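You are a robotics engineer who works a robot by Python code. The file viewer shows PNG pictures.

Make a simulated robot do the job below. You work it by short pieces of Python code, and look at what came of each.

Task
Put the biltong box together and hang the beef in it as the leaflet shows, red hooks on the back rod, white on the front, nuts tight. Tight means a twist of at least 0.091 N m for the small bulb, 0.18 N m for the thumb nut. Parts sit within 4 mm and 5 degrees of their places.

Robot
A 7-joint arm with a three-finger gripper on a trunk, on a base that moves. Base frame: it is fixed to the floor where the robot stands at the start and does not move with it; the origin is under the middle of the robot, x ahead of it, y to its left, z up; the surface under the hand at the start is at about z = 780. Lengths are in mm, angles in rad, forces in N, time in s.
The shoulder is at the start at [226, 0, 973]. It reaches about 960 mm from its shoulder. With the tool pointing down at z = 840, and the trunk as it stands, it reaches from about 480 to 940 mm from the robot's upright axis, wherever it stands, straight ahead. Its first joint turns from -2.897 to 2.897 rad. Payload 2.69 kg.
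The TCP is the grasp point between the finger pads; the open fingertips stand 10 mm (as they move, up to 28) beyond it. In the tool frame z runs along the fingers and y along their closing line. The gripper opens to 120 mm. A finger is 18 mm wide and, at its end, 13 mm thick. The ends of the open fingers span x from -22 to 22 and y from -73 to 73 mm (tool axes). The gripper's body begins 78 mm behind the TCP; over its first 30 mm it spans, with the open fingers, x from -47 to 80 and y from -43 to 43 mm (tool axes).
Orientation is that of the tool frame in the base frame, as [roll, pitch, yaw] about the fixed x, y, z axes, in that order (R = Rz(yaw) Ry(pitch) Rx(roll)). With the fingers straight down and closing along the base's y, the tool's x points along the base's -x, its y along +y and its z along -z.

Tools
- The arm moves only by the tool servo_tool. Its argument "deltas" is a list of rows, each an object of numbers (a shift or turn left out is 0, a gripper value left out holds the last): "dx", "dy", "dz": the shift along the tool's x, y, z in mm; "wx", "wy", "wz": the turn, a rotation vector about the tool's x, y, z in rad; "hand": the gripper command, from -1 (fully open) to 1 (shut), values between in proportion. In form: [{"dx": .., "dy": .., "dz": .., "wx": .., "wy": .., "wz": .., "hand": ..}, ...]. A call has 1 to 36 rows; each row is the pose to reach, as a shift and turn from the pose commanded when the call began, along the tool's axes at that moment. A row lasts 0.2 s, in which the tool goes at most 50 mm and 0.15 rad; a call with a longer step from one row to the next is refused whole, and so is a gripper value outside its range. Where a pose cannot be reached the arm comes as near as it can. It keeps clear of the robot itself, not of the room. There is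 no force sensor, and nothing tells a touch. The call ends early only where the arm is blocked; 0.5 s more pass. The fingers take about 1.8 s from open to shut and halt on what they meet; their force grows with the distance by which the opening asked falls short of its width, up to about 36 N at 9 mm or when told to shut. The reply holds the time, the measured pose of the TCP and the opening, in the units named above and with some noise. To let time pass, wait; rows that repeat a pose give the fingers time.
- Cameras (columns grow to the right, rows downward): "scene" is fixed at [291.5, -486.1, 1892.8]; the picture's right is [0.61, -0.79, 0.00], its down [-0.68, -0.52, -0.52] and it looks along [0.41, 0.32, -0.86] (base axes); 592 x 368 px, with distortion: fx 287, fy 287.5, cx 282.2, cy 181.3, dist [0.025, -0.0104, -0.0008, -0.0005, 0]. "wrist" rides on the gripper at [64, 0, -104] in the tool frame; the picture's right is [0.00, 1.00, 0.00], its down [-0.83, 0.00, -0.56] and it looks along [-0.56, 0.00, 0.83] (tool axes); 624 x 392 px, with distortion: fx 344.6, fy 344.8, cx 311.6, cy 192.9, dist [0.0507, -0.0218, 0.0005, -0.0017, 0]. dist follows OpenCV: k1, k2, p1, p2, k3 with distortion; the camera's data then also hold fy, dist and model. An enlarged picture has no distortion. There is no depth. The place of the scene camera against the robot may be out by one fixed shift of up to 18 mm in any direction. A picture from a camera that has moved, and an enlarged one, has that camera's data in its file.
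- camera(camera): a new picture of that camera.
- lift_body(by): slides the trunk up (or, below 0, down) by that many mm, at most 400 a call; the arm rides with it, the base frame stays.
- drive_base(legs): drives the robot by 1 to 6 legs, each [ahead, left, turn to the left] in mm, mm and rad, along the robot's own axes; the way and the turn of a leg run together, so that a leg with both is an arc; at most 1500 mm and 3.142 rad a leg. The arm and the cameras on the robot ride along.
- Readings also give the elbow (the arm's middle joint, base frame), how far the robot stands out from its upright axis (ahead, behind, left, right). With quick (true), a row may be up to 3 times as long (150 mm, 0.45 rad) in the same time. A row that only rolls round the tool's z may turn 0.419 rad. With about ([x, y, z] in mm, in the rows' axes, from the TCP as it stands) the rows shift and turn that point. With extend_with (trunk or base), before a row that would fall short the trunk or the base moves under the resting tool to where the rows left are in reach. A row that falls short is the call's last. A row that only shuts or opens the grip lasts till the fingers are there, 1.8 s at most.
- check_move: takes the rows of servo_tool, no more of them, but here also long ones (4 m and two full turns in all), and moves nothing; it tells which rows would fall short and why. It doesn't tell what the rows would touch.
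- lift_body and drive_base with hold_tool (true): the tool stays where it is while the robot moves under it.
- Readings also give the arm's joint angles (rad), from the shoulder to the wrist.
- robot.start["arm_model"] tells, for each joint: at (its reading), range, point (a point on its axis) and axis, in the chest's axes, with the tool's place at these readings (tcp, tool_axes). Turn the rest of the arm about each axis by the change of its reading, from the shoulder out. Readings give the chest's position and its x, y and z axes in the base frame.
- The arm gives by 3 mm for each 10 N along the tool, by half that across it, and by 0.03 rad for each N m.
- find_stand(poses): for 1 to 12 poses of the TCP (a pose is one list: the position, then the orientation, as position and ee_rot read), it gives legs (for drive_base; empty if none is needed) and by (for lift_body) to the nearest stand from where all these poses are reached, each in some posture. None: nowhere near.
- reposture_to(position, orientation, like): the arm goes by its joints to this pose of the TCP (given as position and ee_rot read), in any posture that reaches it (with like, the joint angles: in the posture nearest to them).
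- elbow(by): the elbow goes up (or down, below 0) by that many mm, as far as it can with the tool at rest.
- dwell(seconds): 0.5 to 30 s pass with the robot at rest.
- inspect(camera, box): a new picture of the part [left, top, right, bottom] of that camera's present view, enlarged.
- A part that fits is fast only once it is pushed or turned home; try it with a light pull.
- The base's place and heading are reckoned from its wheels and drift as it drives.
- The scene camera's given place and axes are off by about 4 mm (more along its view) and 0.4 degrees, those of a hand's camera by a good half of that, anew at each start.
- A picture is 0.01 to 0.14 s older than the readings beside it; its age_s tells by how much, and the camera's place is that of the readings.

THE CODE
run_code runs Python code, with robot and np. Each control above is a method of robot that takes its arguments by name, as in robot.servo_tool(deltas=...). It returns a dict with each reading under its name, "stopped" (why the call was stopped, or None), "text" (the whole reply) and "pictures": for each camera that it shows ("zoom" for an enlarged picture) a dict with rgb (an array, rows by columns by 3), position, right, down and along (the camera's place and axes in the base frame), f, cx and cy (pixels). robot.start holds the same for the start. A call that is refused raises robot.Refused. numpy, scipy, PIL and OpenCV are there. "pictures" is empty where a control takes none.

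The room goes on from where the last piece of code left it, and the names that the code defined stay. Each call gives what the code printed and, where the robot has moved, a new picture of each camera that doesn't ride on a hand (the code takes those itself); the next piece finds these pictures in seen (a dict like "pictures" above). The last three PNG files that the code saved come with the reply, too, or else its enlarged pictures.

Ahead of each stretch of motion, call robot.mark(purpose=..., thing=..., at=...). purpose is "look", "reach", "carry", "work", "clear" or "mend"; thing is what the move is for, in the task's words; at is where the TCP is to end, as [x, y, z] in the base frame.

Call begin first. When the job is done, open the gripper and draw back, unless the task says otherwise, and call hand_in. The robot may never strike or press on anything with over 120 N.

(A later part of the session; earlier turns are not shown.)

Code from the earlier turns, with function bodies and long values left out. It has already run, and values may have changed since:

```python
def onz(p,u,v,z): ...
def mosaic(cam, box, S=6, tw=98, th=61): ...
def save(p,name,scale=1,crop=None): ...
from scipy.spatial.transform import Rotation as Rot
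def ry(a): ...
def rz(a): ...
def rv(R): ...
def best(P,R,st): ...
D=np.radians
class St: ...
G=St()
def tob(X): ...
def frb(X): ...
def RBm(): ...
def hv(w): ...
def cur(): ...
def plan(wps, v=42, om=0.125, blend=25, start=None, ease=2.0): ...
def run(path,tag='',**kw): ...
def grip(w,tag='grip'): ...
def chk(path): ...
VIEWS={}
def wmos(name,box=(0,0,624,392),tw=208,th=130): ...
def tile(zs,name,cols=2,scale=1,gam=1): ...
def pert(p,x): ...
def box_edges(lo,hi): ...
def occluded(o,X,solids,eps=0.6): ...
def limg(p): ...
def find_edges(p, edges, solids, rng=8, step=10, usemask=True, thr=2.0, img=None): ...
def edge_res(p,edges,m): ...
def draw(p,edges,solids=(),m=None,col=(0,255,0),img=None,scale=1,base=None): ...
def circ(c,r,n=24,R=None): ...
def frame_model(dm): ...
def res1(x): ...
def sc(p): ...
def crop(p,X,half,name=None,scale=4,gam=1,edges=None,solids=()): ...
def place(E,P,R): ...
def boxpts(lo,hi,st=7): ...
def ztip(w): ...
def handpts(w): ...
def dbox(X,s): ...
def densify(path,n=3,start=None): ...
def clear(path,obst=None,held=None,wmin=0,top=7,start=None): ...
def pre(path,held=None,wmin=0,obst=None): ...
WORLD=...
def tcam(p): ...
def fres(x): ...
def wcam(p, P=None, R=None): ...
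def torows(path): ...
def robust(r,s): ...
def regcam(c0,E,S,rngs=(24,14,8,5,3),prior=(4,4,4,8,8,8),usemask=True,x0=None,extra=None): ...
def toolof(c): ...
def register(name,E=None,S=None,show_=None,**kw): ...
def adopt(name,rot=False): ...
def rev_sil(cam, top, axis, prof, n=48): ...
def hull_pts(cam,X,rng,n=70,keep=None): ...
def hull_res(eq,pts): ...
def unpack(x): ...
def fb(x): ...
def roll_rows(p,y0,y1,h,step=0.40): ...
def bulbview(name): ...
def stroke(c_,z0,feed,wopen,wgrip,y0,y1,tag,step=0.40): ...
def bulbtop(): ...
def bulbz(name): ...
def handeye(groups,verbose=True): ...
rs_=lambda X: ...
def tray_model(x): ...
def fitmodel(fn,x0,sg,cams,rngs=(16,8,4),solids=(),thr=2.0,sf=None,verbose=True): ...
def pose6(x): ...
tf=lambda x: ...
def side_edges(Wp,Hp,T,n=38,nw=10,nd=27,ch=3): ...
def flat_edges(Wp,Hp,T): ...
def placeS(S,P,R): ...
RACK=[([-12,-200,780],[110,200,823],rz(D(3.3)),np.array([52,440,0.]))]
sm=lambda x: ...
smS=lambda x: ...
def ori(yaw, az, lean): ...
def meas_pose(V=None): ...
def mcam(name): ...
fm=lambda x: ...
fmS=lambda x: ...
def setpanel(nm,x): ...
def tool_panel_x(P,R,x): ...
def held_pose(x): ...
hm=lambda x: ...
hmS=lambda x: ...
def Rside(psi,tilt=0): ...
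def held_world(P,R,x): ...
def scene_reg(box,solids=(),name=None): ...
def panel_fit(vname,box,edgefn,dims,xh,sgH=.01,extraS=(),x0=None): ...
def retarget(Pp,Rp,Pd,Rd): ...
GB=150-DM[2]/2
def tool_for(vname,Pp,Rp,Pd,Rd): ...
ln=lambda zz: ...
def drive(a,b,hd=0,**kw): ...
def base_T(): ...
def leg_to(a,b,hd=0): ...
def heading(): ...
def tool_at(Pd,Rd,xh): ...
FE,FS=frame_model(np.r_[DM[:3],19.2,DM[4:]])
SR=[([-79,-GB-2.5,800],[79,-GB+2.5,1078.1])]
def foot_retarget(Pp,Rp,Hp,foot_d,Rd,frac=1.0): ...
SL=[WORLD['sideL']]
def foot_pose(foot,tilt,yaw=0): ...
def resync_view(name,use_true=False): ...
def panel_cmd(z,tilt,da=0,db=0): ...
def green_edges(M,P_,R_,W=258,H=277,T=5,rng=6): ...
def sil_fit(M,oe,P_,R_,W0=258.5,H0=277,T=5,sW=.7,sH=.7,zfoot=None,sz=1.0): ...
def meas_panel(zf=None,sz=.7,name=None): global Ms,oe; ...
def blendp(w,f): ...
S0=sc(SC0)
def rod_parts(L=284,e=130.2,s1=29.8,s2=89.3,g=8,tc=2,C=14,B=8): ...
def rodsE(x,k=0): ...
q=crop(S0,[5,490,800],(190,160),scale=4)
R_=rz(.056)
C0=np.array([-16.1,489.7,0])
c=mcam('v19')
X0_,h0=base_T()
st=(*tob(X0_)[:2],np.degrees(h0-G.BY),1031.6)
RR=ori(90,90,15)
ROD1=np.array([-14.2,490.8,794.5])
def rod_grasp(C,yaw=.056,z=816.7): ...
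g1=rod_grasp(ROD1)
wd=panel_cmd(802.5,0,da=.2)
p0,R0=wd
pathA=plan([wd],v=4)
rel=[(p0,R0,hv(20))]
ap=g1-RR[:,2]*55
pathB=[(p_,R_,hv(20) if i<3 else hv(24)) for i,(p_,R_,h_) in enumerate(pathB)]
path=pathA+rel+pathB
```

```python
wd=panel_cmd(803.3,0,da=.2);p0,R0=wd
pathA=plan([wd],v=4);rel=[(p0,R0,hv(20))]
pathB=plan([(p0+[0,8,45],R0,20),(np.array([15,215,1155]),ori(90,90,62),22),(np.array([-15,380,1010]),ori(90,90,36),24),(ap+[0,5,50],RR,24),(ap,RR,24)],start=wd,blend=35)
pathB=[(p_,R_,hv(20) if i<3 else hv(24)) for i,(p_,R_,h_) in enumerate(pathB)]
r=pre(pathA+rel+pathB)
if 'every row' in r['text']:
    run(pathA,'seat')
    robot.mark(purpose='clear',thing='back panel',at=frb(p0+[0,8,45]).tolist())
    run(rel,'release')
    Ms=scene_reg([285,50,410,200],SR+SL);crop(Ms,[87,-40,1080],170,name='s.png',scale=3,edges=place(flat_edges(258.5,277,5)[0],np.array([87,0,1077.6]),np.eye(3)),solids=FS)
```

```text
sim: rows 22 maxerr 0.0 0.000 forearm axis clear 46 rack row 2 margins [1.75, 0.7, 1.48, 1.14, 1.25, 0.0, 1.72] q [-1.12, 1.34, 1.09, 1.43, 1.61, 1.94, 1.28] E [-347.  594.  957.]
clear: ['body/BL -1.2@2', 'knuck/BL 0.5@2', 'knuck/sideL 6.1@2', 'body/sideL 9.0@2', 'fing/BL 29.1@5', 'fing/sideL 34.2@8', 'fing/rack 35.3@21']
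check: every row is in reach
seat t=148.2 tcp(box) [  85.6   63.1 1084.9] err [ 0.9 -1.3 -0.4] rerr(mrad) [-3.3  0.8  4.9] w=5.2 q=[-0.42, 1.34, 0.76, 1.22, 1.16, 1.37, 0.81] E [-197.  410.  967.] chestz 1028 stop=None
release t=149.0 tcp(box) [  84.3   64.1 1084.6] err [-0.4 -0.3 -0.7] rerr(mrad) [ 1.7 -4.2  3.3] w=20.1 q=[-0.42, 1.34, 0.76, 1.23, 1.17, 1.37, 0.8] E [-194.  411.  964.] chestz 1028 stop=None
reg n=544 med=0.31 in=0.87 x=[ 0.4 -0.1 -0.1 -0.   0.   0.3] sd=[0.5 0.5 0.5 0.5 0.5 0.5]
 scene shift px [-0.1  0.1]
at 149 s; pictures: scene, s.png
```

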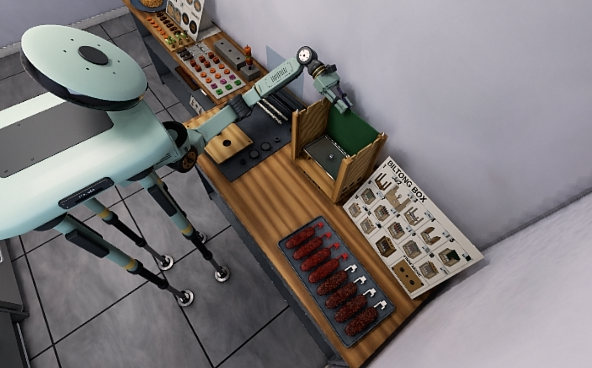

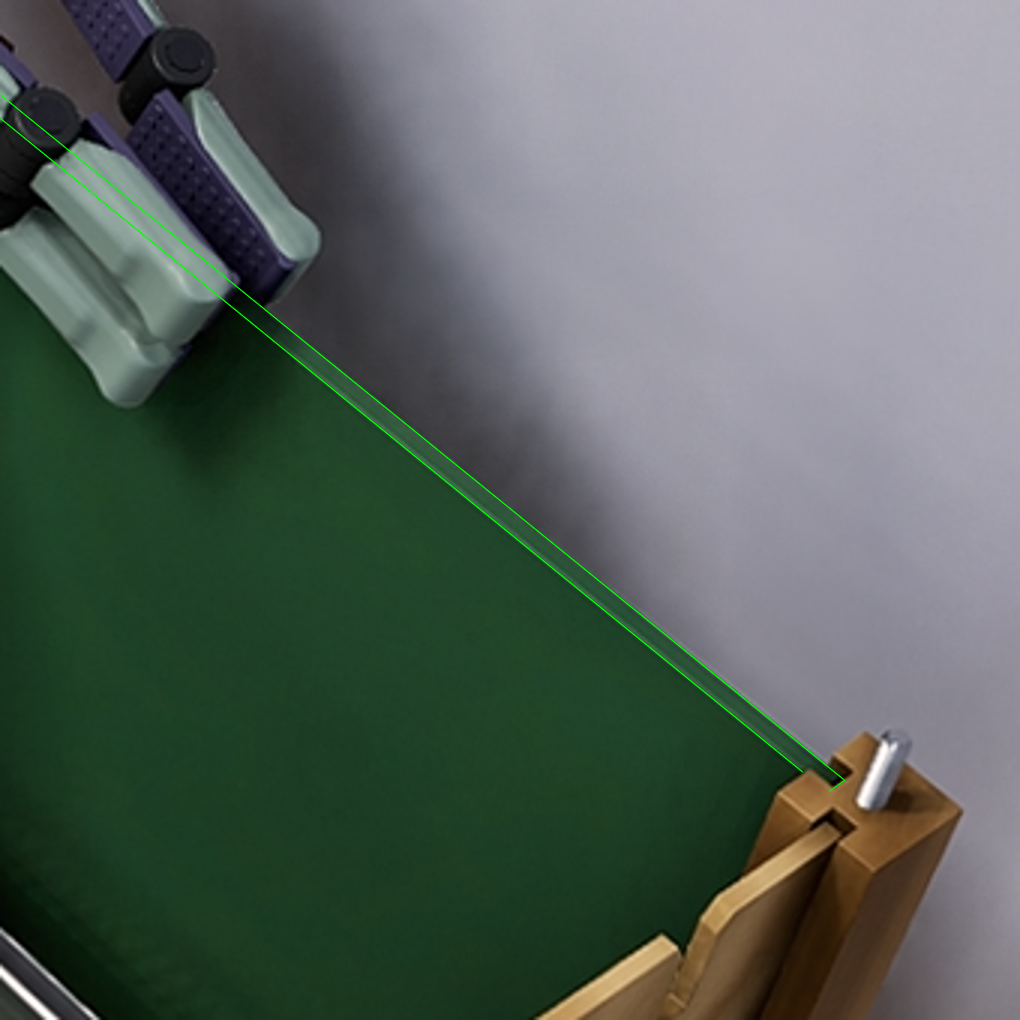

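```python
WORLD['backp']=([84.5,-129,800],[89.5,129,1077.6])
print(WORLD['sideL'],WORLD['BL'])
robot.mark(purpose='reach',thing='rod',at=frb(g1).tolist())
run(pathB,'to rod')
V=wmos('v42');Ms=sc(mosaic('scene',[225,55,305,140]));Ms['mask']=False
c=mcam('v42')
def fit_rods(cams,x0,sg=(3,3,3,10,.3,.5),rngs=(14,7,4,2),both=True):
    def fE(x,k=0):
        E_,S_=rod_parts(L=284.5,C=13,B=7.7,tc=1.4);R_=rz(x[3]/1000);out=[]
        for P_ in ((np.array(x[:3]),np.array(x[:3])+R_@[x[4],x[5],0]) if both else (np.array(x[:3]),)):
            out+=place(E_,P_,R_) if k==0 else placeS(S_,P_,R_)
        return out
    x,ms=fitmodel(fE,x0,sg,cams,rngs=rngs,sf=lambda x:fE(x,1));return x,fE(x),fE(x,1)
x,E_,S_=fit_rods([c],[*ROD1,56,36.6,-6.9])
save(draw(c,E_,S_),'w.png',.8);save(draw(Ms,E_,S_),'s.png',1.5)
```

```text
([-79, np.float64(134.63212273064406), 800], [79, np.float64(139.63212273064406), 1078.1]) (array([ 74.1, 124.3, 780. ]), array([ 100. ,  150. , 1080.4]))
to rod t=153.0 tcp(box) [-14.7 504.5 868.8] err [-0.4  0.  -1. ] rerr(mrad) [-1.2  2.5 -0.5] w=23.9 q=[-1.2, 1.58, 1.4, 1.43, 1.33, 1.68, 1.31] E [-367.  611. 1034.] chestz 1031 stop=None
fit [558] [0.41] [-14.183, 491.287, 794.563, 54.621, 36.523, -6.861] sd [0.03, 0.037, 0.083, 0.318, 0.041, 0.053]
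at 153 s; pictures: scene, w.png, s.png
```

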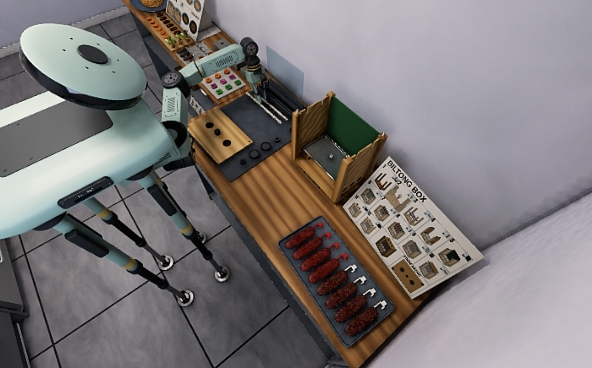

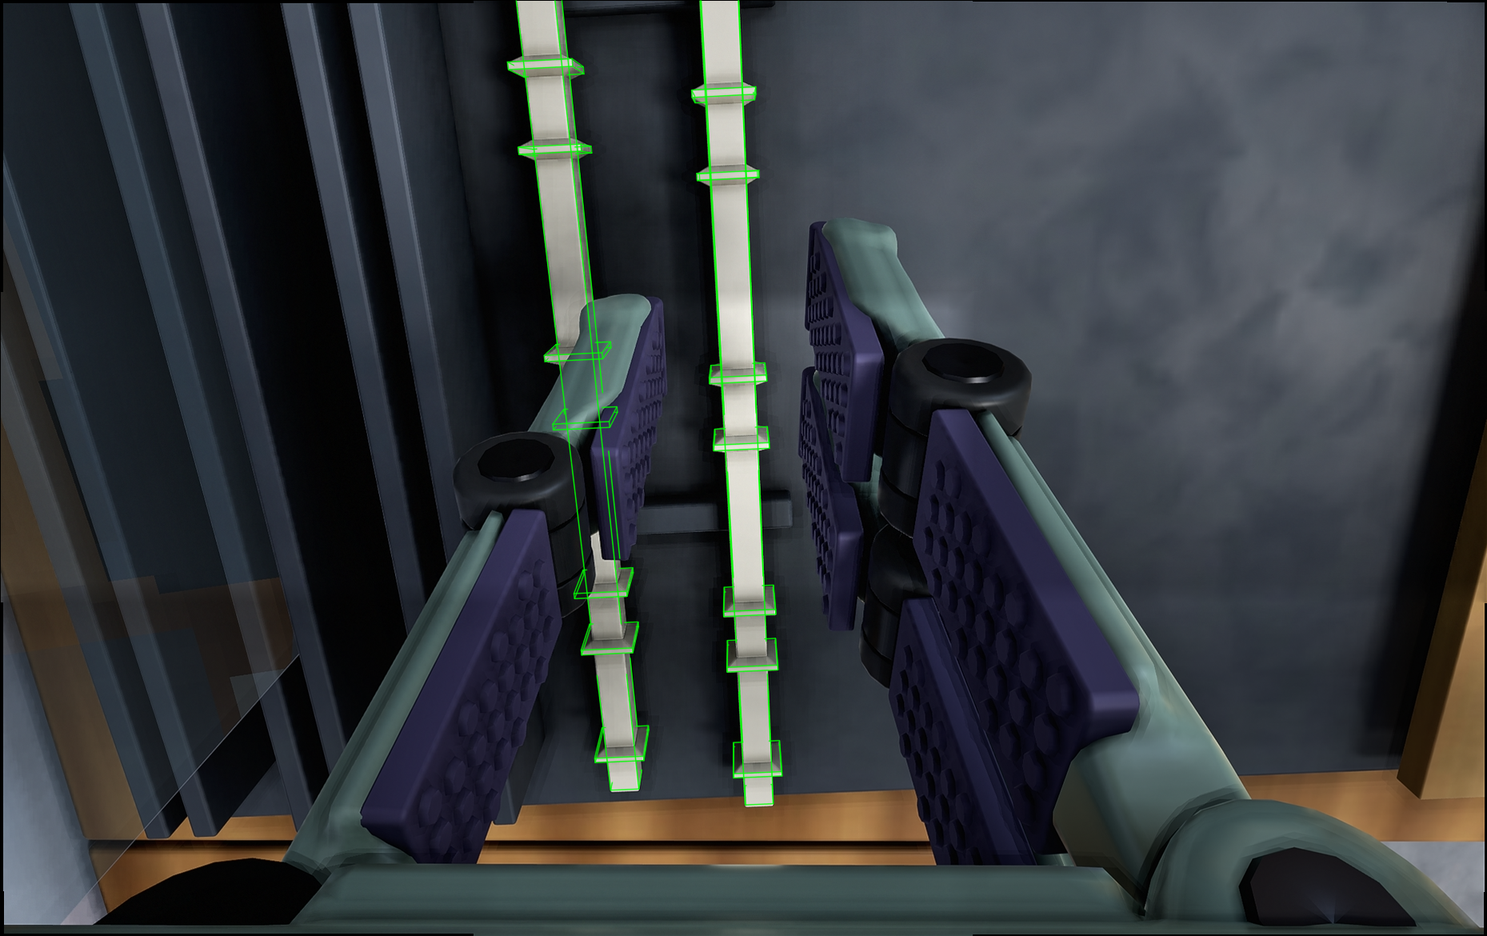

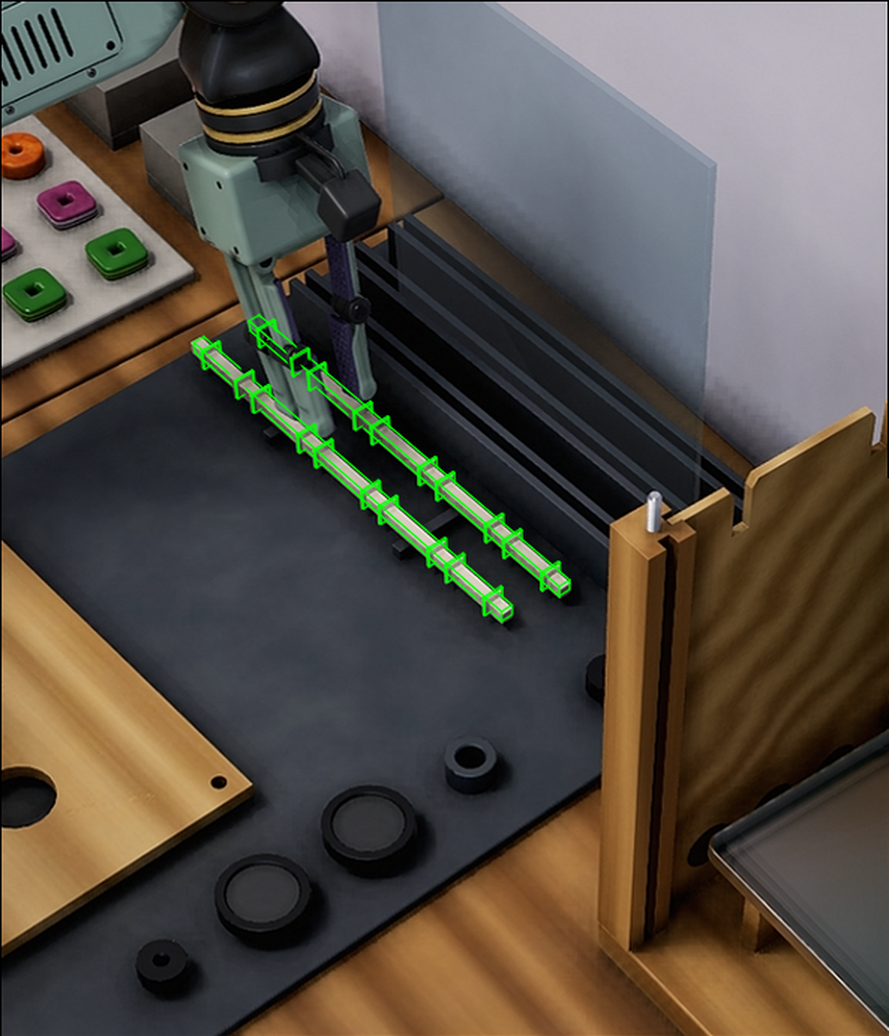

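```python
ROD1=x[:3].copy();ROD2=ROD1+rz(x[3]/1000)@[x[4],x[5],0]
g1=rod_grasp(ROD1,z=817.2)
path=plan([(g1,RR,21)],v=16)
r=pre(path+[(g1,RR,1.0)])
if 'every row' in r['text']:
    run(path+[(g1,RR,hv(21)),(g1,RR,1.0)],'grip rod')
    V=wmos('v43');ct=tcam(V)
    Pm,Rm=meas_pose(V);c=mcam('v43')
    def rodfit(c,P_,R_,sg=(2,2,1.5,15,30,40),rngs=(30,14,7,3),extra=()):
        E0,S0_=rod_parts(L=284.5,C=13,B=7.7,tc=1.4)
        pz=lambda x:(P_+x[:3],Rot.from_rotvec(np.array(x[3:6])/1000).as_matrix()@R_)
        x,ms=fitmodel(lambda x:place(E0,*pz(x)),np.zeros(6),sg,[c,*extra],rngs=rngs,sf=lambda x:placeS(S0_,*pz(x)))
        return (*pz(x),place(E0,*pz(x)),placeS(S0_,*pz(x)))
    Pr,Rr,E_,S_=rodfit(c,ROD1,rz(.055));print(Pr,rv(Rr)*1000)
    save(draw(c,E_,S_),'w.png',.8)
```

```text
sim: rows 7 maxerr 0.0 0.000 forearm axis clear 54 rack row 4 margins [1.66, 0.59, 1.11, 1.09, 1.47, 0.33, 1.7] q [-1.2, 1.51, 1.46, 1.48, 1.39, 1.61, 1.28] E [-369.  613. 1008.]
clear: ['fing/table 1.5@5', 'knuck/rack 26.0@5', 'fing/rack 30.2@2', 'wrist/window 41.5@3', 'knuck/table 44.7@5', 'body/window 54.5@0', 'body/rack 63.7@5']
check: every row is in reach
grip rod t=155.4 tcp(box) [-14.3 490.4 817.1] err [-0.  -0.4 -0.1] rerr(mrad) [-1.2  2.5 -0.5] w=9.9 q=[-1.2, 1.51, 1.46, 1.48, 1.39, 1.61, 1.29] E [-370.  611. 1008.] chestz 1031 stop=None
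fit [272] [0.48] [0.667, -0.64, -0.161, -7.442, 7.92, 14.072] sd [0.027, 0.039, 0.188, 2.477, 5.156, 0.425]
[-13.5 490.6 794.4] [-7.2  8.1 69.1]
at 155 s; pictures: scene, w.png
```

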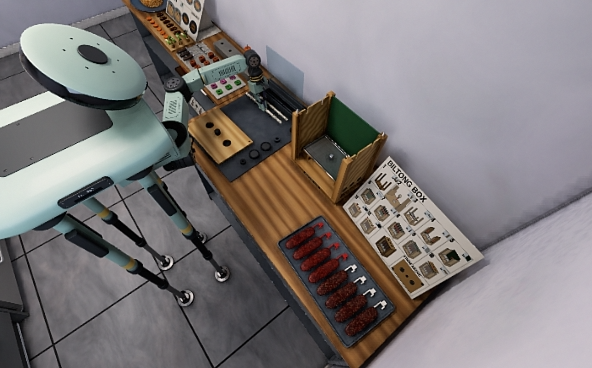

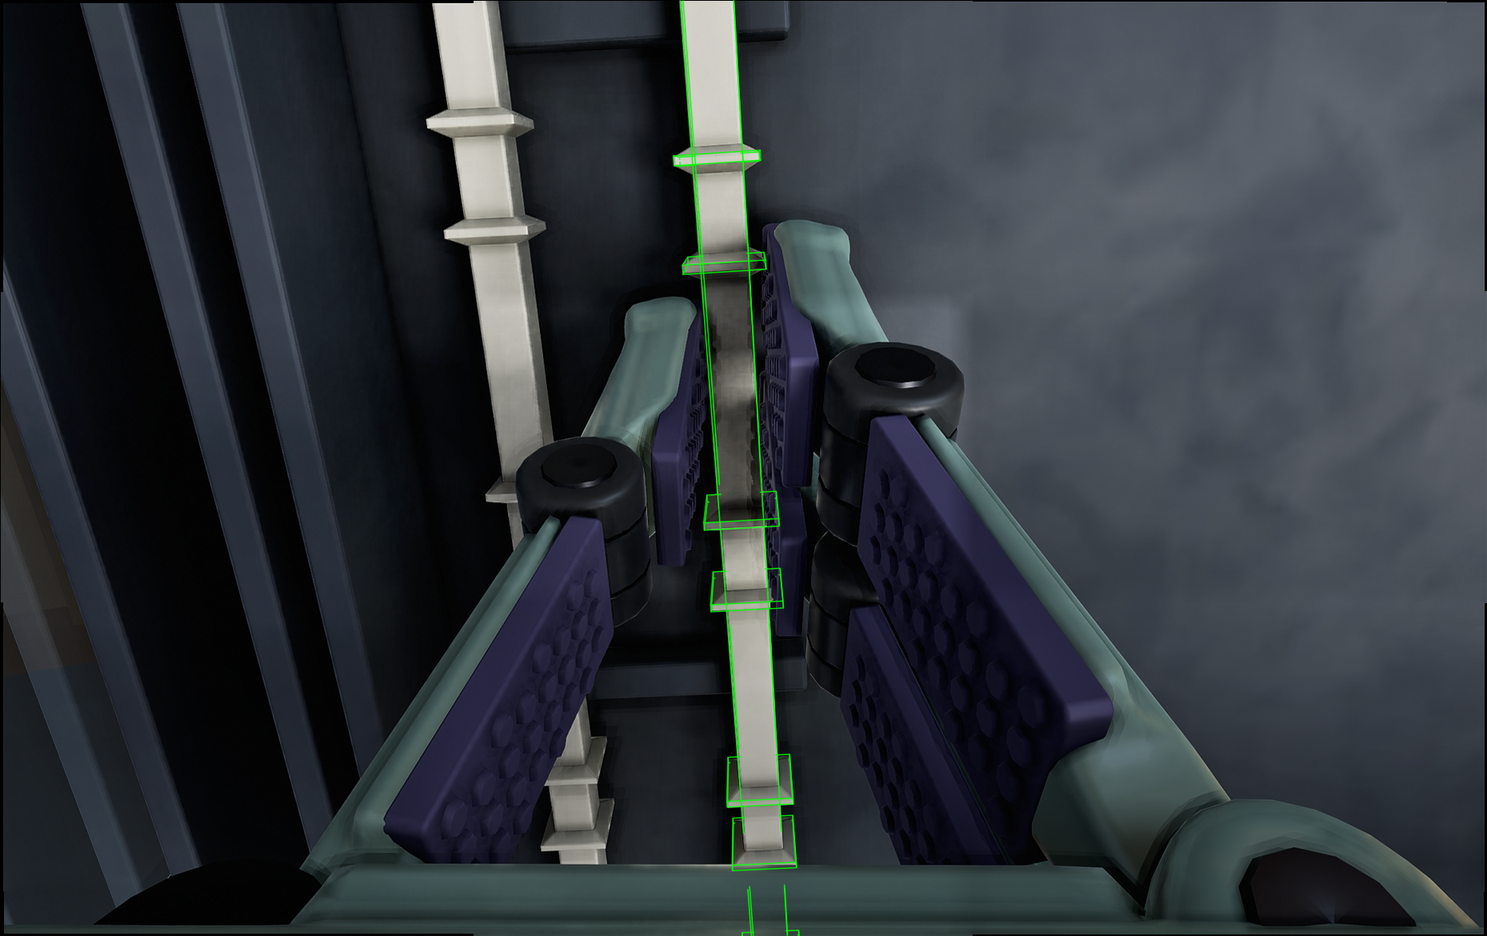

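```python
def inhand(P_,R_,Pm,Rm): return Rm.T@(P_-Pm),Rm.T@R_
def tool_from(Pd,Rd,h): R=Rd@h[1].T;return Pd-R@h[0],R
def heldpts(S,h,st=6): return np.vstack([boxpts(s[0],s[1],st) for s in S])@h[1].T+h[0]
hrod=inhand(Pr,rz(.069),Pm,Rm);heldR=heldpts(rod_parts(L=284.5,C=13,B=7.7,tc=1.4)[1],hrod,4)
Pt,Rt=tool_from(np.array([40,0,1089.]),np.eye(3),hrod);print(Pt)
p,R=cur()
path=plan([(p+[0,0,45],R),(np.array([-5,455,985]),R),(np.array([15,335,1128]),Rt),(np.array([38,60,1130]),Rt),(Pt+[0,0,14],Rt),(Pt,Rt)],blend=25)
r=pre(path,held=heldR);print(len(path))
if 'every row' in r['text']:
    robot.mark(purpose='carry',thing='back rod',at=frb(Pt-[0,0,35]).tolist())
    run(path,'carry rod')
    V=wmos('v44');save(V,'w.png',.8)
    Ms=scene_reg([285,70,400,200],SR+SL);save(Ms,'s.png',1.2)
```

```text
[  39.7   -0.1 1111.8]
sim: rows 19 maxerr 0.0 0.000 forearm axis clear 54 rack row 0 margins [1.66, 0.13, 1.12, 0.72, 1.49, 0.07, 1.72] q [-0.05, 2.02, 1.42, 0.77, 1.15, 1.81, 0.77] E [-207.  272. 1186.]
clear: ['fing/table 4.9@0', 'held/sideR 5.8@18', 'held/sideL 5.8@18', 'held/table 8.2@0', 'fing/sideL 18.7@14', 'held/BL 27.7@18', 'held/BR 27.7@18']
check: every row is in reach
19
carry rod t=159.7 tcp(box) [  38.8    0.7 1111. ] err [-0.9  0.8 -0.8] rerr(mrad) [ 0.5 -1.4  2. ] w=9.9 q=[-0.05, 2.04, 1.45, 0.77, 1.11, 1.79, 0.78] E [-210.  271. 1186.] chestz 1028 stop=None
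reg n=576 med=0.30 in=0.86 x=[ 0.4 -0.1 -0.1  0.1  0.   0.3] sd=[0.5 0.5 0.5 0.4 0.4 0.5]
 scene shift px [-0.1  0.2]
at 160 s; pictures: scene, w.png, s.png
```

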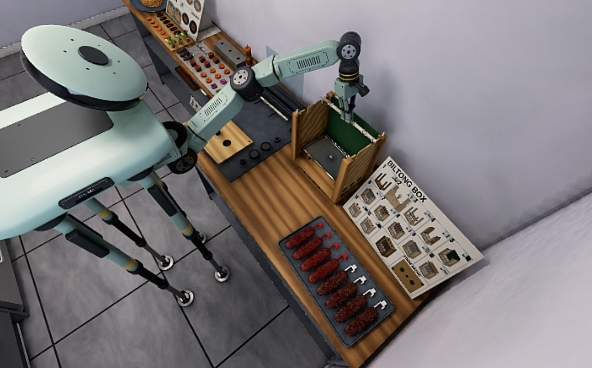

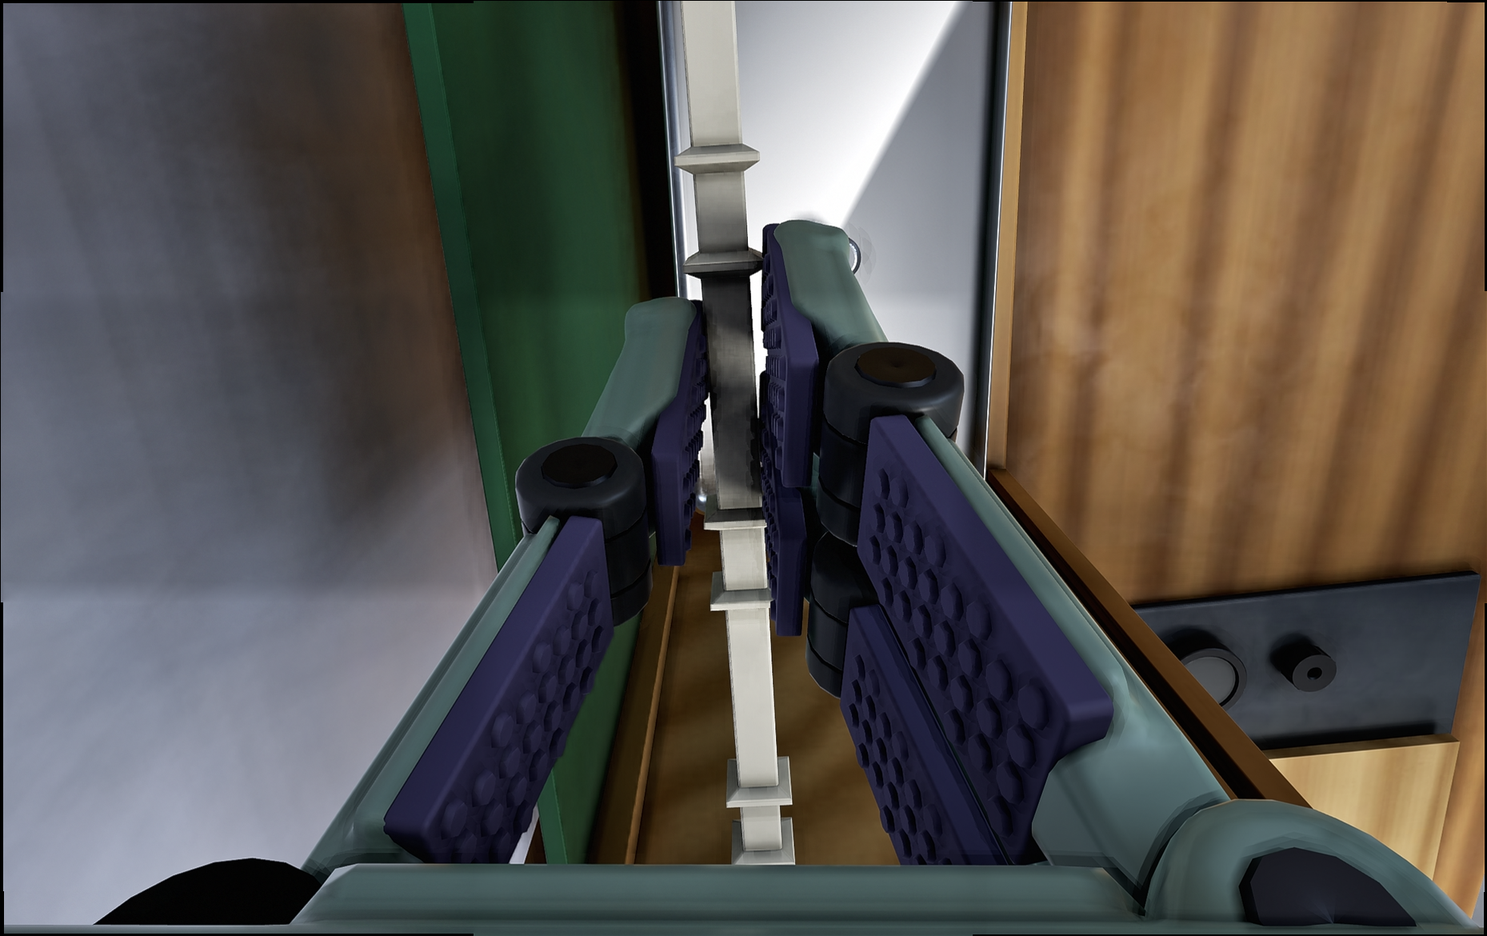

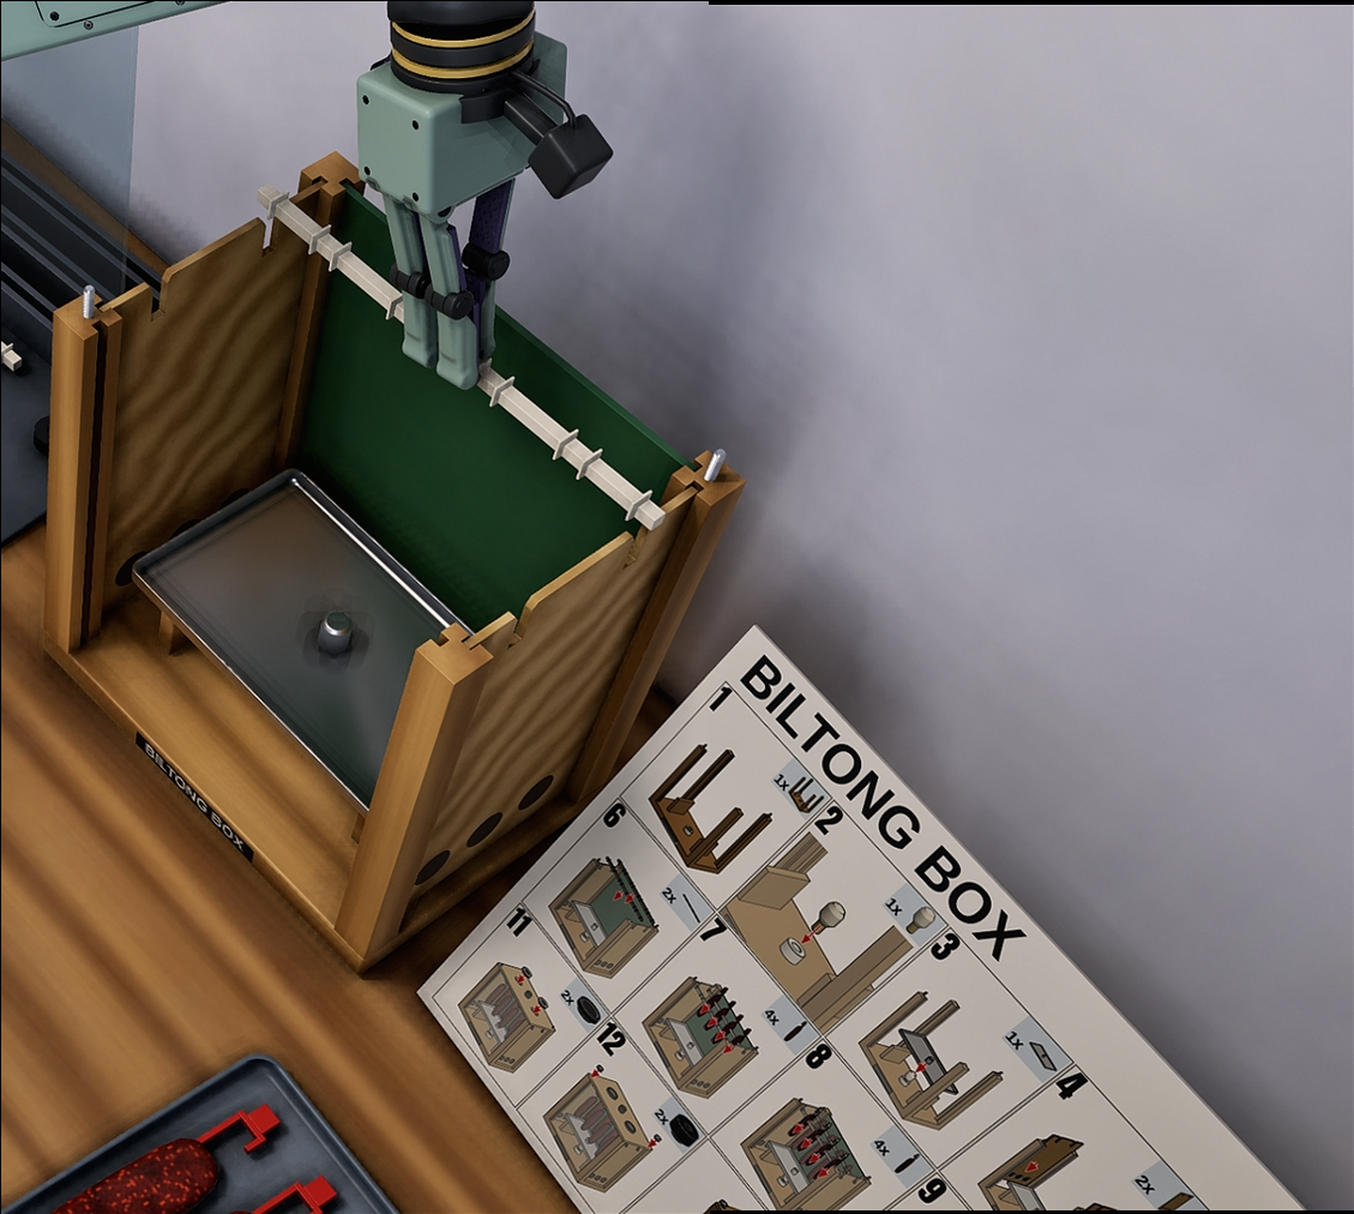

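```python
Pm,Rm=meas_pose(VIEWS['v44']);Pg,Rg=Pm+Rm@hrod[0],Rm@hrod[1];print('kin',Pg,rv(Rg)*1000)
Pr,Rr,E_,S_=rodfit(Ms,Pg,Rg,sg=(2,2,.3,2,1,10),rngs=(5,3,2))
print('ends',[np.round(Pr+Rr@[0,s*137,0],2).tolist() for s in(-1,1)])
def sideE():
    out=[]
    for nm,sg_ in (('sideR',-1),('sideL',1)):
        out+=place(side_edges(186,277.6,5)[0],np.array([0,sg_*GB,1078.1]),rz(np.pi/2))
    return out
tile([draw(crop(Ms,[40,s*137,1075],36,scale=7),E_+sideE(),S_) for s in(1,-1)],'s.png')
```

```text
kin [  39.3   -0.2 1088.6] [ 0.9 -1.8  2.3]
fit [235] [0.44] [0.193, -0.249, 0.048, 0.907, -0.032, 0.619] sd [0.261, 0.256, 0.294, 1.797, 0.999, 1.823]
ends [[39.89, -137.5, 1088.37], [39.09, 136.5, 1088.87]]
at 160 s; pictures: s.png
```

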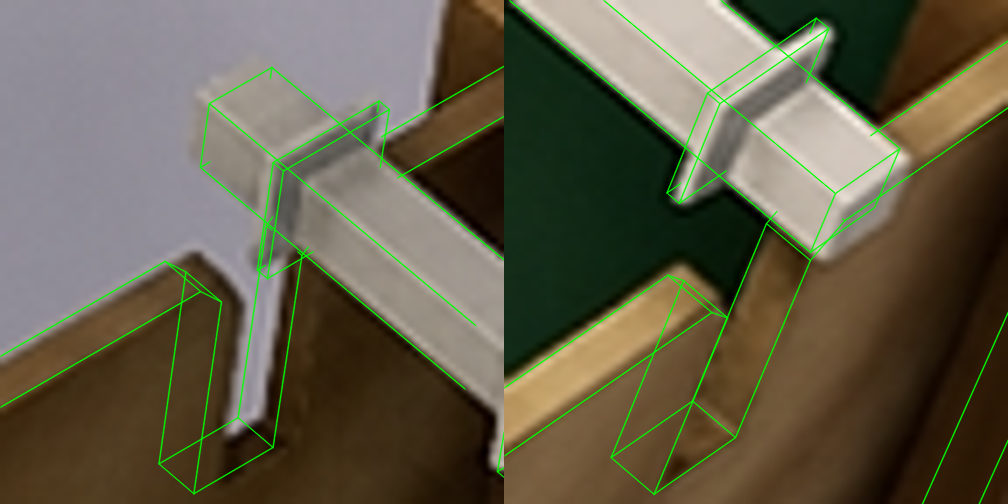

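```python
def move_held(Pr,Rr,Pd,Rd): return retarget(Pr,Rr,np.array(Pd,float),Rd)
w1=move_held(Pr,Rr,[40.1,0,1083],rz(-.002));w2=move_held(Pr,Rr,[40.1,0,1054.4],rz(-.002))
path=plan([w1,w2],v=8,blend=2);print(len(path))
r=pre(path)
def errs():
    p,R=cur();return tob(G.P)-p,rv(RBm().T@G.R@R.T)*1000
if 'every row' in r['text']:
    run(path,'lower')
    e,er=errs()
    if abs(e[2])<2 and np.abs(er).max()<10:
        robot.mark(purpose='clear',thing='back rod',at=frb(w2[0]+[0,15,55]).tolist())
        grip(22,'release')
    Ms=scene_reg([285,70,400,200],SR+SL)
    Pr,Rr,E_,S_=rodfit(Ms,np.array([40,0,1054.]),np.eye(3),sg=(.7,2,2,10,1,4),rngs=(5,3,2))
    print('ends',[np.round(Pr+Rr@[0,s*137,0],2).tolist() for s in(-1,1)])
    save(draw(Ms,E_,S_),'s.png',1.2,crop=(0,100,700,600))
```

```text
7
sim: rows 7 maxerr 0.1 0.000 forearm axis clear 131 FL row 6 margins [2.75, 0.13, 1.11, 0.73, 1.75, 0.21, 2.22] q [-0.11, 1.99, 1.45, 0.89, 1.11, 1.73, 0.75] E [-202.  290. 1173.]
clear: ['knuck/backp 26.8@6', 'fing/backp 30.5@6', 'body/backp 66.4@6']
check: every row is in reach
lower t=161.4 tcp(box) [  40.7    0.4 1077.1] err [ 0.4 -0.  -0.5] rerr(mrad) [ 4.3 -4.6 -0.8] w=9.9 q=[-0.11, 1.99, 1.45, 0.89, 1.12, 1.73, 0.75] E [-201.  291. 1175.] chestz 1028 stop=None
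release t=162.2 tcp(box) [  40.7    0.4 1077. ] err [ 0.4 -0.  -0.6] rerr(mrad) [ 4.3 -4.6 -0.8] w=21.7 q=[-0.11, 1.99, 1.45, 0.89, 1.12, 1.73, 0.75] E [-201.  291. 1175.] chestz 1028 stop=None
reg n=539 med=0.29 in=0.86 x=[ 0.3 -0.2 -0.   0.  -0.   0.3] sd=[0.5 0.5 0.5 0.5 0.4 0.5]
 scene shift px [-0.1  0.1]
fit [237] [0.34] [-0.069, -0.392, 1.232, 9.836, -0.034, 2.544] sd [0.595, 0.44, 0.765, 3.151, 0.999, 2.396]
ends [[40.28, -137.38, 1053.89], [39.58, 136.6, 1056.58]]
at 162 s; pictures: scene, s.png
```

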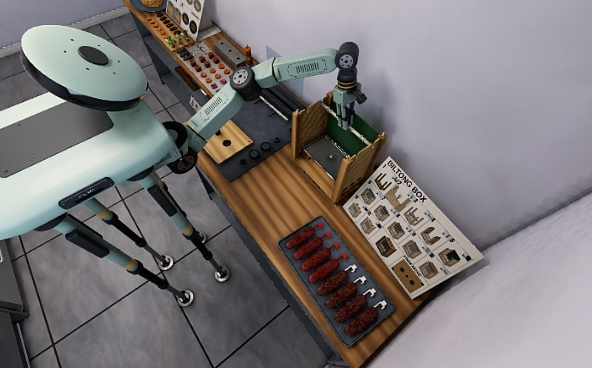

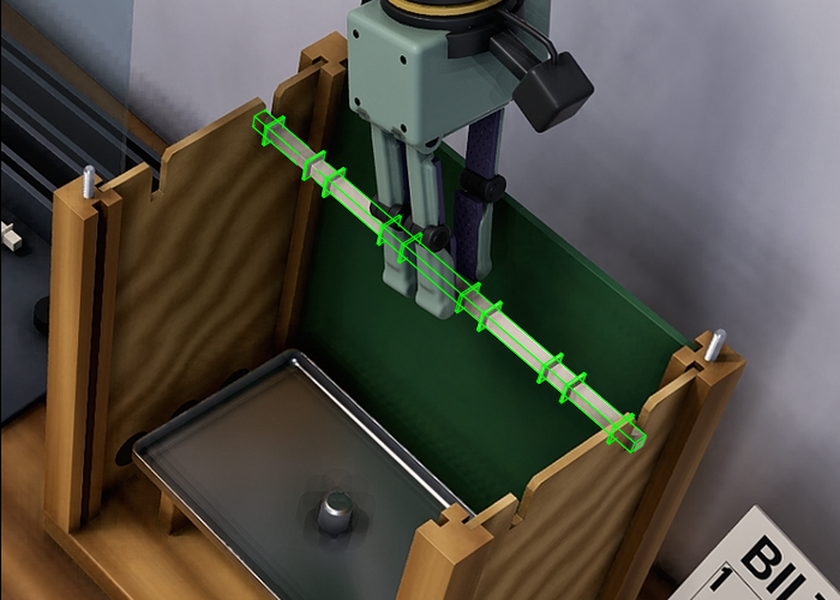

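```python
WORLD['rodB']=([33.5,-143,1047.5],[46.5,143,1060.5])
RR2=ry(-D(4))@RR;print(RR2[:,2])
def rod_grasp2(C): return C+rz(.055)@[-.45,-6.5,0]+ry(-D(4))@np.array([0,22.7*np.tan(D(15)),22.7])
g2=rod_grasp2(ROD2);ap=g2-RR2[:,2]*55;print(g2)
p,R=cur()
path=plan([(p-R[:,2]*50,R),(np.array([25,110,1135]),RR),(np.array([5,300,1115]),ori(90,90,20)),(np.array([8,460,975]),RR2),(ap,RR2)],blend=25)
r=pre(path);print(len(path))
clear(plan([(g2,RR2,19)],start=(ap,RR2)),start=(ap,RR2))
if 'every row' in r['text']:
    robot.mark(purpose='reach',thing='front rod',at=frb(g2).tolist())
    run(path,'to rod2')
    V=wmos('v45');c=mcam('v45')
    x,E_,S_=fit_rods([c],[*ROD2,55,0,0],both=False)
    save(draw(c,E_,S_),'w.png',.8)
    Ms=sc(mosaic('scene',[225,25,305,110]));save(Ms,'s.png',1.3)
```

```text
[ 0.1 -0.3 -1. ]
[ 21.  486.  817.2]
sim: rows 18 maxerr 0.0 0.000 forearm axis clear 46 rack row 17 margins [1.71, 0.1, 1.12, 0.73, 1.54, 0.18, 1.66] q [-1.15, 1.61, 1.42, 1.37, 1.33, 1.6, 1.34] E [-353.  603. 1041.]
clear: ['fing/rodB 2.8@0', 'fing/backp 19.5@0', 'knuck/backp 20.8@0', 'fing/rack 21.3@17', 'fing/sideL 22.2@4', 'wrist/window 29.6@17', 'body/window 29.9@17']
check: every row is in reach
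18
clear: ['fing/rack -4.2@3', 'fing/table -0.0@3', 'knuck/rack 11.4@3', 'wrist/window 22.8@3', 'body/window 27.8@3', 'knuck/window 36.3@3', 'knuck/table 42.6@3']
to rod2 t=166.2 tcp(box) [ 16.7 500.6 870.8] err [-0.5  0.3  0.6] rerr(mrad) [ 0.1 -3.2  1.7] w=21.7 q=[-1.16, 1.6, 1.41, 1.38, 1.34, 1.6, 1.33] E [-355.  603. 1040.] chestz 1028 stop=None
fit [310] [0.32] [23.571, 486.326, 794.186, 53.995, 0.0, 0.0] sd [0.03, 0.04, 0.125, 0.421, 0.3, 0.5]
at 166 s; pictures: scene, w.png, s.png
```

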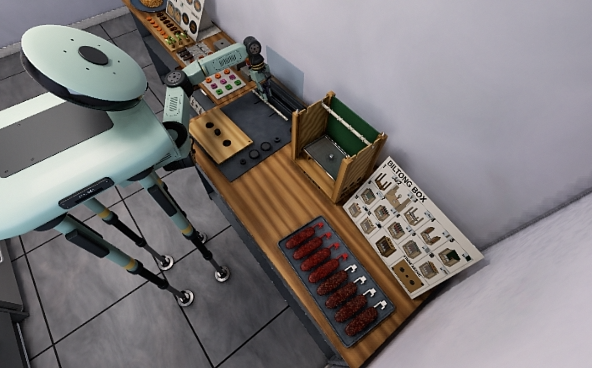

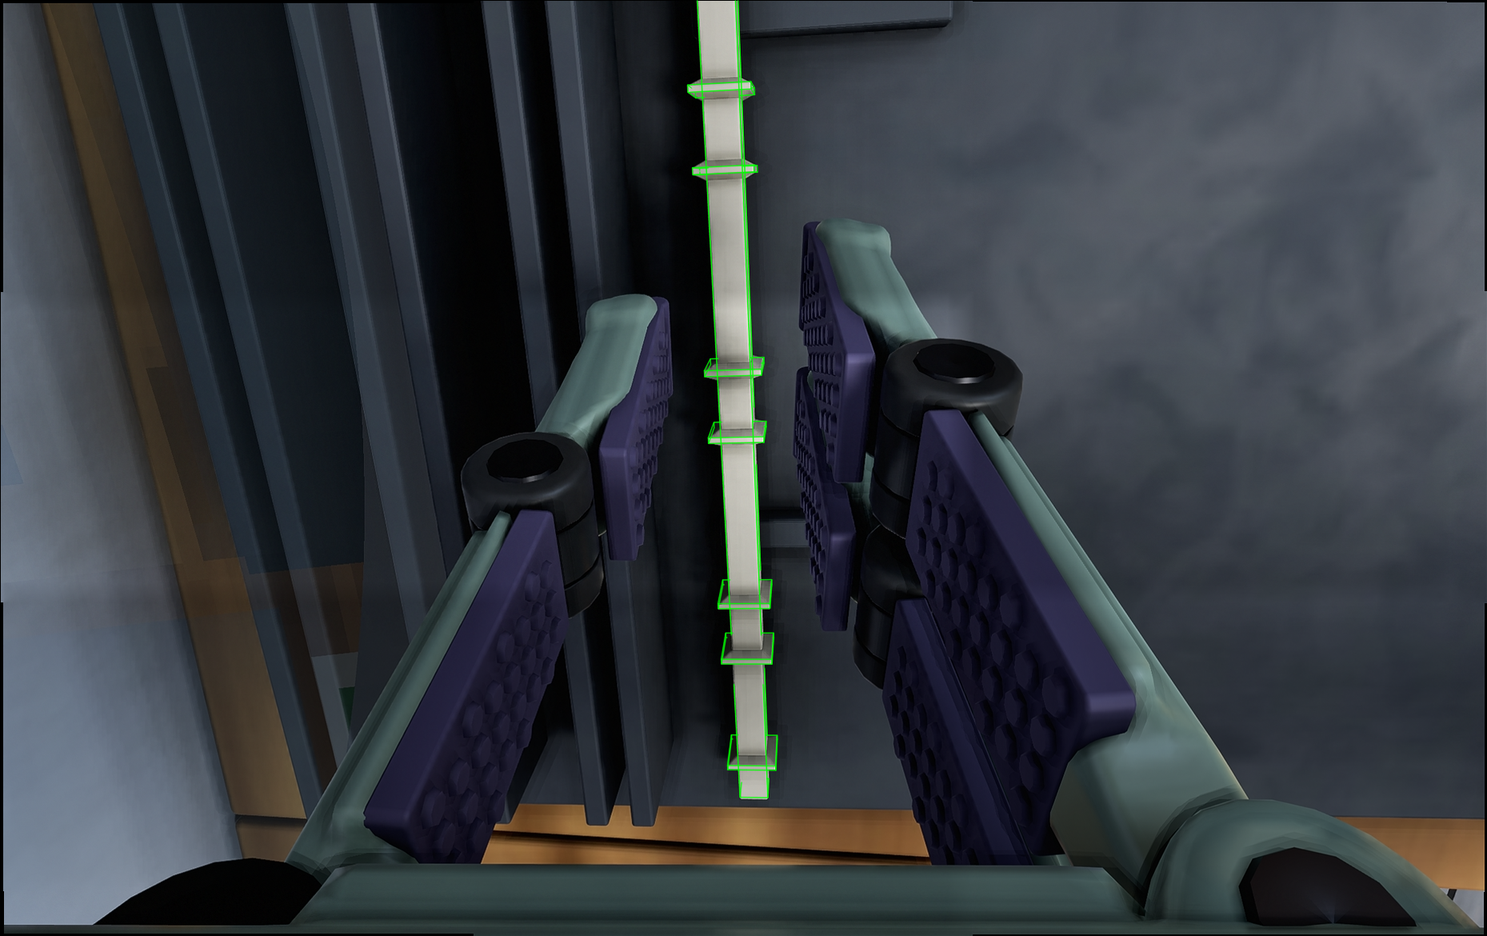

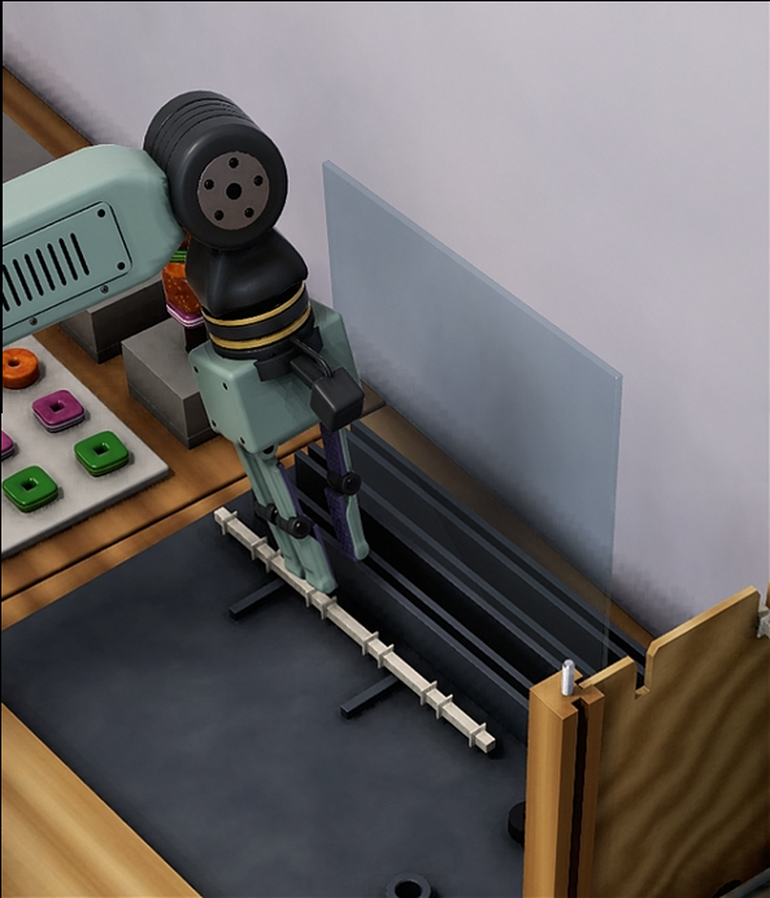

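```python
ROD2=x[:3].copy();Rk=rz(.054)
for uv,z in [((583,2),821),((600,290),821),((656,822),821),((612,2),782),((672,738),782)]:
    for dz in (0,-2):
        X=onz(c,uv[0]/.8,uv[1]/.8,z+dz);print(uv,z+dz,np.round(Rk.T@(X-ROD2),1))
g2=rod_grasp2(ROD2)+[-.5,0,1.0];print(g2)
for w_ in (18,19): 
    X=g2+RR2@[0,-(w_/2+13),26];print(w_,Rk.T@(X-ROD2))
```

```text
(583, 2) 821 [ 21.7 -50.9  26.8]
(583, 2) 819 [ 22.2 -51.2  24.8]
(600, 290) 821 [23.7 -0.2 26.8]
(600, 290) 819 [24.2  0.1 24.8]
(656, 822) 821 [ 22.5 130.4  26.8]
(656, 822) 819 [ 23.  132.2  24.8]
(612, 2) 782 [ 24.4 -57.8 -12.2]
(612, 2) 780 [ 24.8 -58.2 -14.2]
(672, 738) 782 [ 24.7 135.2 -12.2]
(672, 738) 780 [ 25.1 136.7 -14.2]
[ 21.4 485.9 817.8]
18 [21.1 -8.3  0.1]
19 [21.6 -8.3  0.2]
at 166 s; pictures: none, as the robot has not moved
```

```python
g2=rod_grasp2(ROD2)+[-.7,0,.6]
p,R=cur()
path=plan([(g2,RR2)],v=14);path=[(p_,R_,hv(18.4)) for p_,R_,h_ in path]
r=chk(path)
if 'every row' in r['text']:
    run(path+[(g2,RR2,hv(18.4))],'down');e,er=errs()
    if abs(e[2])<2:
        run([(g2,RR2,1.0)],'grip')
        V=wmos('v46');Pm,Rm=meas_pose(V);c=mcam('v46')
        Pr,Rr,E_,S_=rodfit(c,ROD2,rz(.069)@ry(-D(4)),sg=(2,2,1.5,3,20,40));print(Pr,rv(Rr)*1000)
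        save(draw(c,E_,S_),'w.png',.8)
```

```text
check: every row is in reach
down t=168.0 tcp(box) [ 21.1 486.2 817.1] err [-0.1  0.3 -0.3] rerr(mrad) [ 0.1 -3.2  1.7] w=18.0 q=[-1.15, 1.53, 1.47, 1.41, 1.4, 1.53, 1.32] E [-353.  602. 1012.] chestz 1028 stop=None
grip t=169.0 tcp(box) [ 21.  486.2 817.1] err [-0.1  0.3 -0.3] rerr(mrad) [ 0.1 -3.2  1.7] w=10.2 q=[-1.15, 1.53, 1.47, 1.41, 1.4, 1.53, 1.31] E [-353.  602. 1012.] chestz 1028 stop=None
fit [268] [0.57] [-0.198, -0.803, -0.171, -4.18, 65.66, -9.866] sd [0.03, 0.037, 0.159, 1.935, 5.252, 0.498]
[ 23.4 485.5 794. ] [ 0.2 -4.  59.1]
at 169 s; pictures: scene, w.png
```

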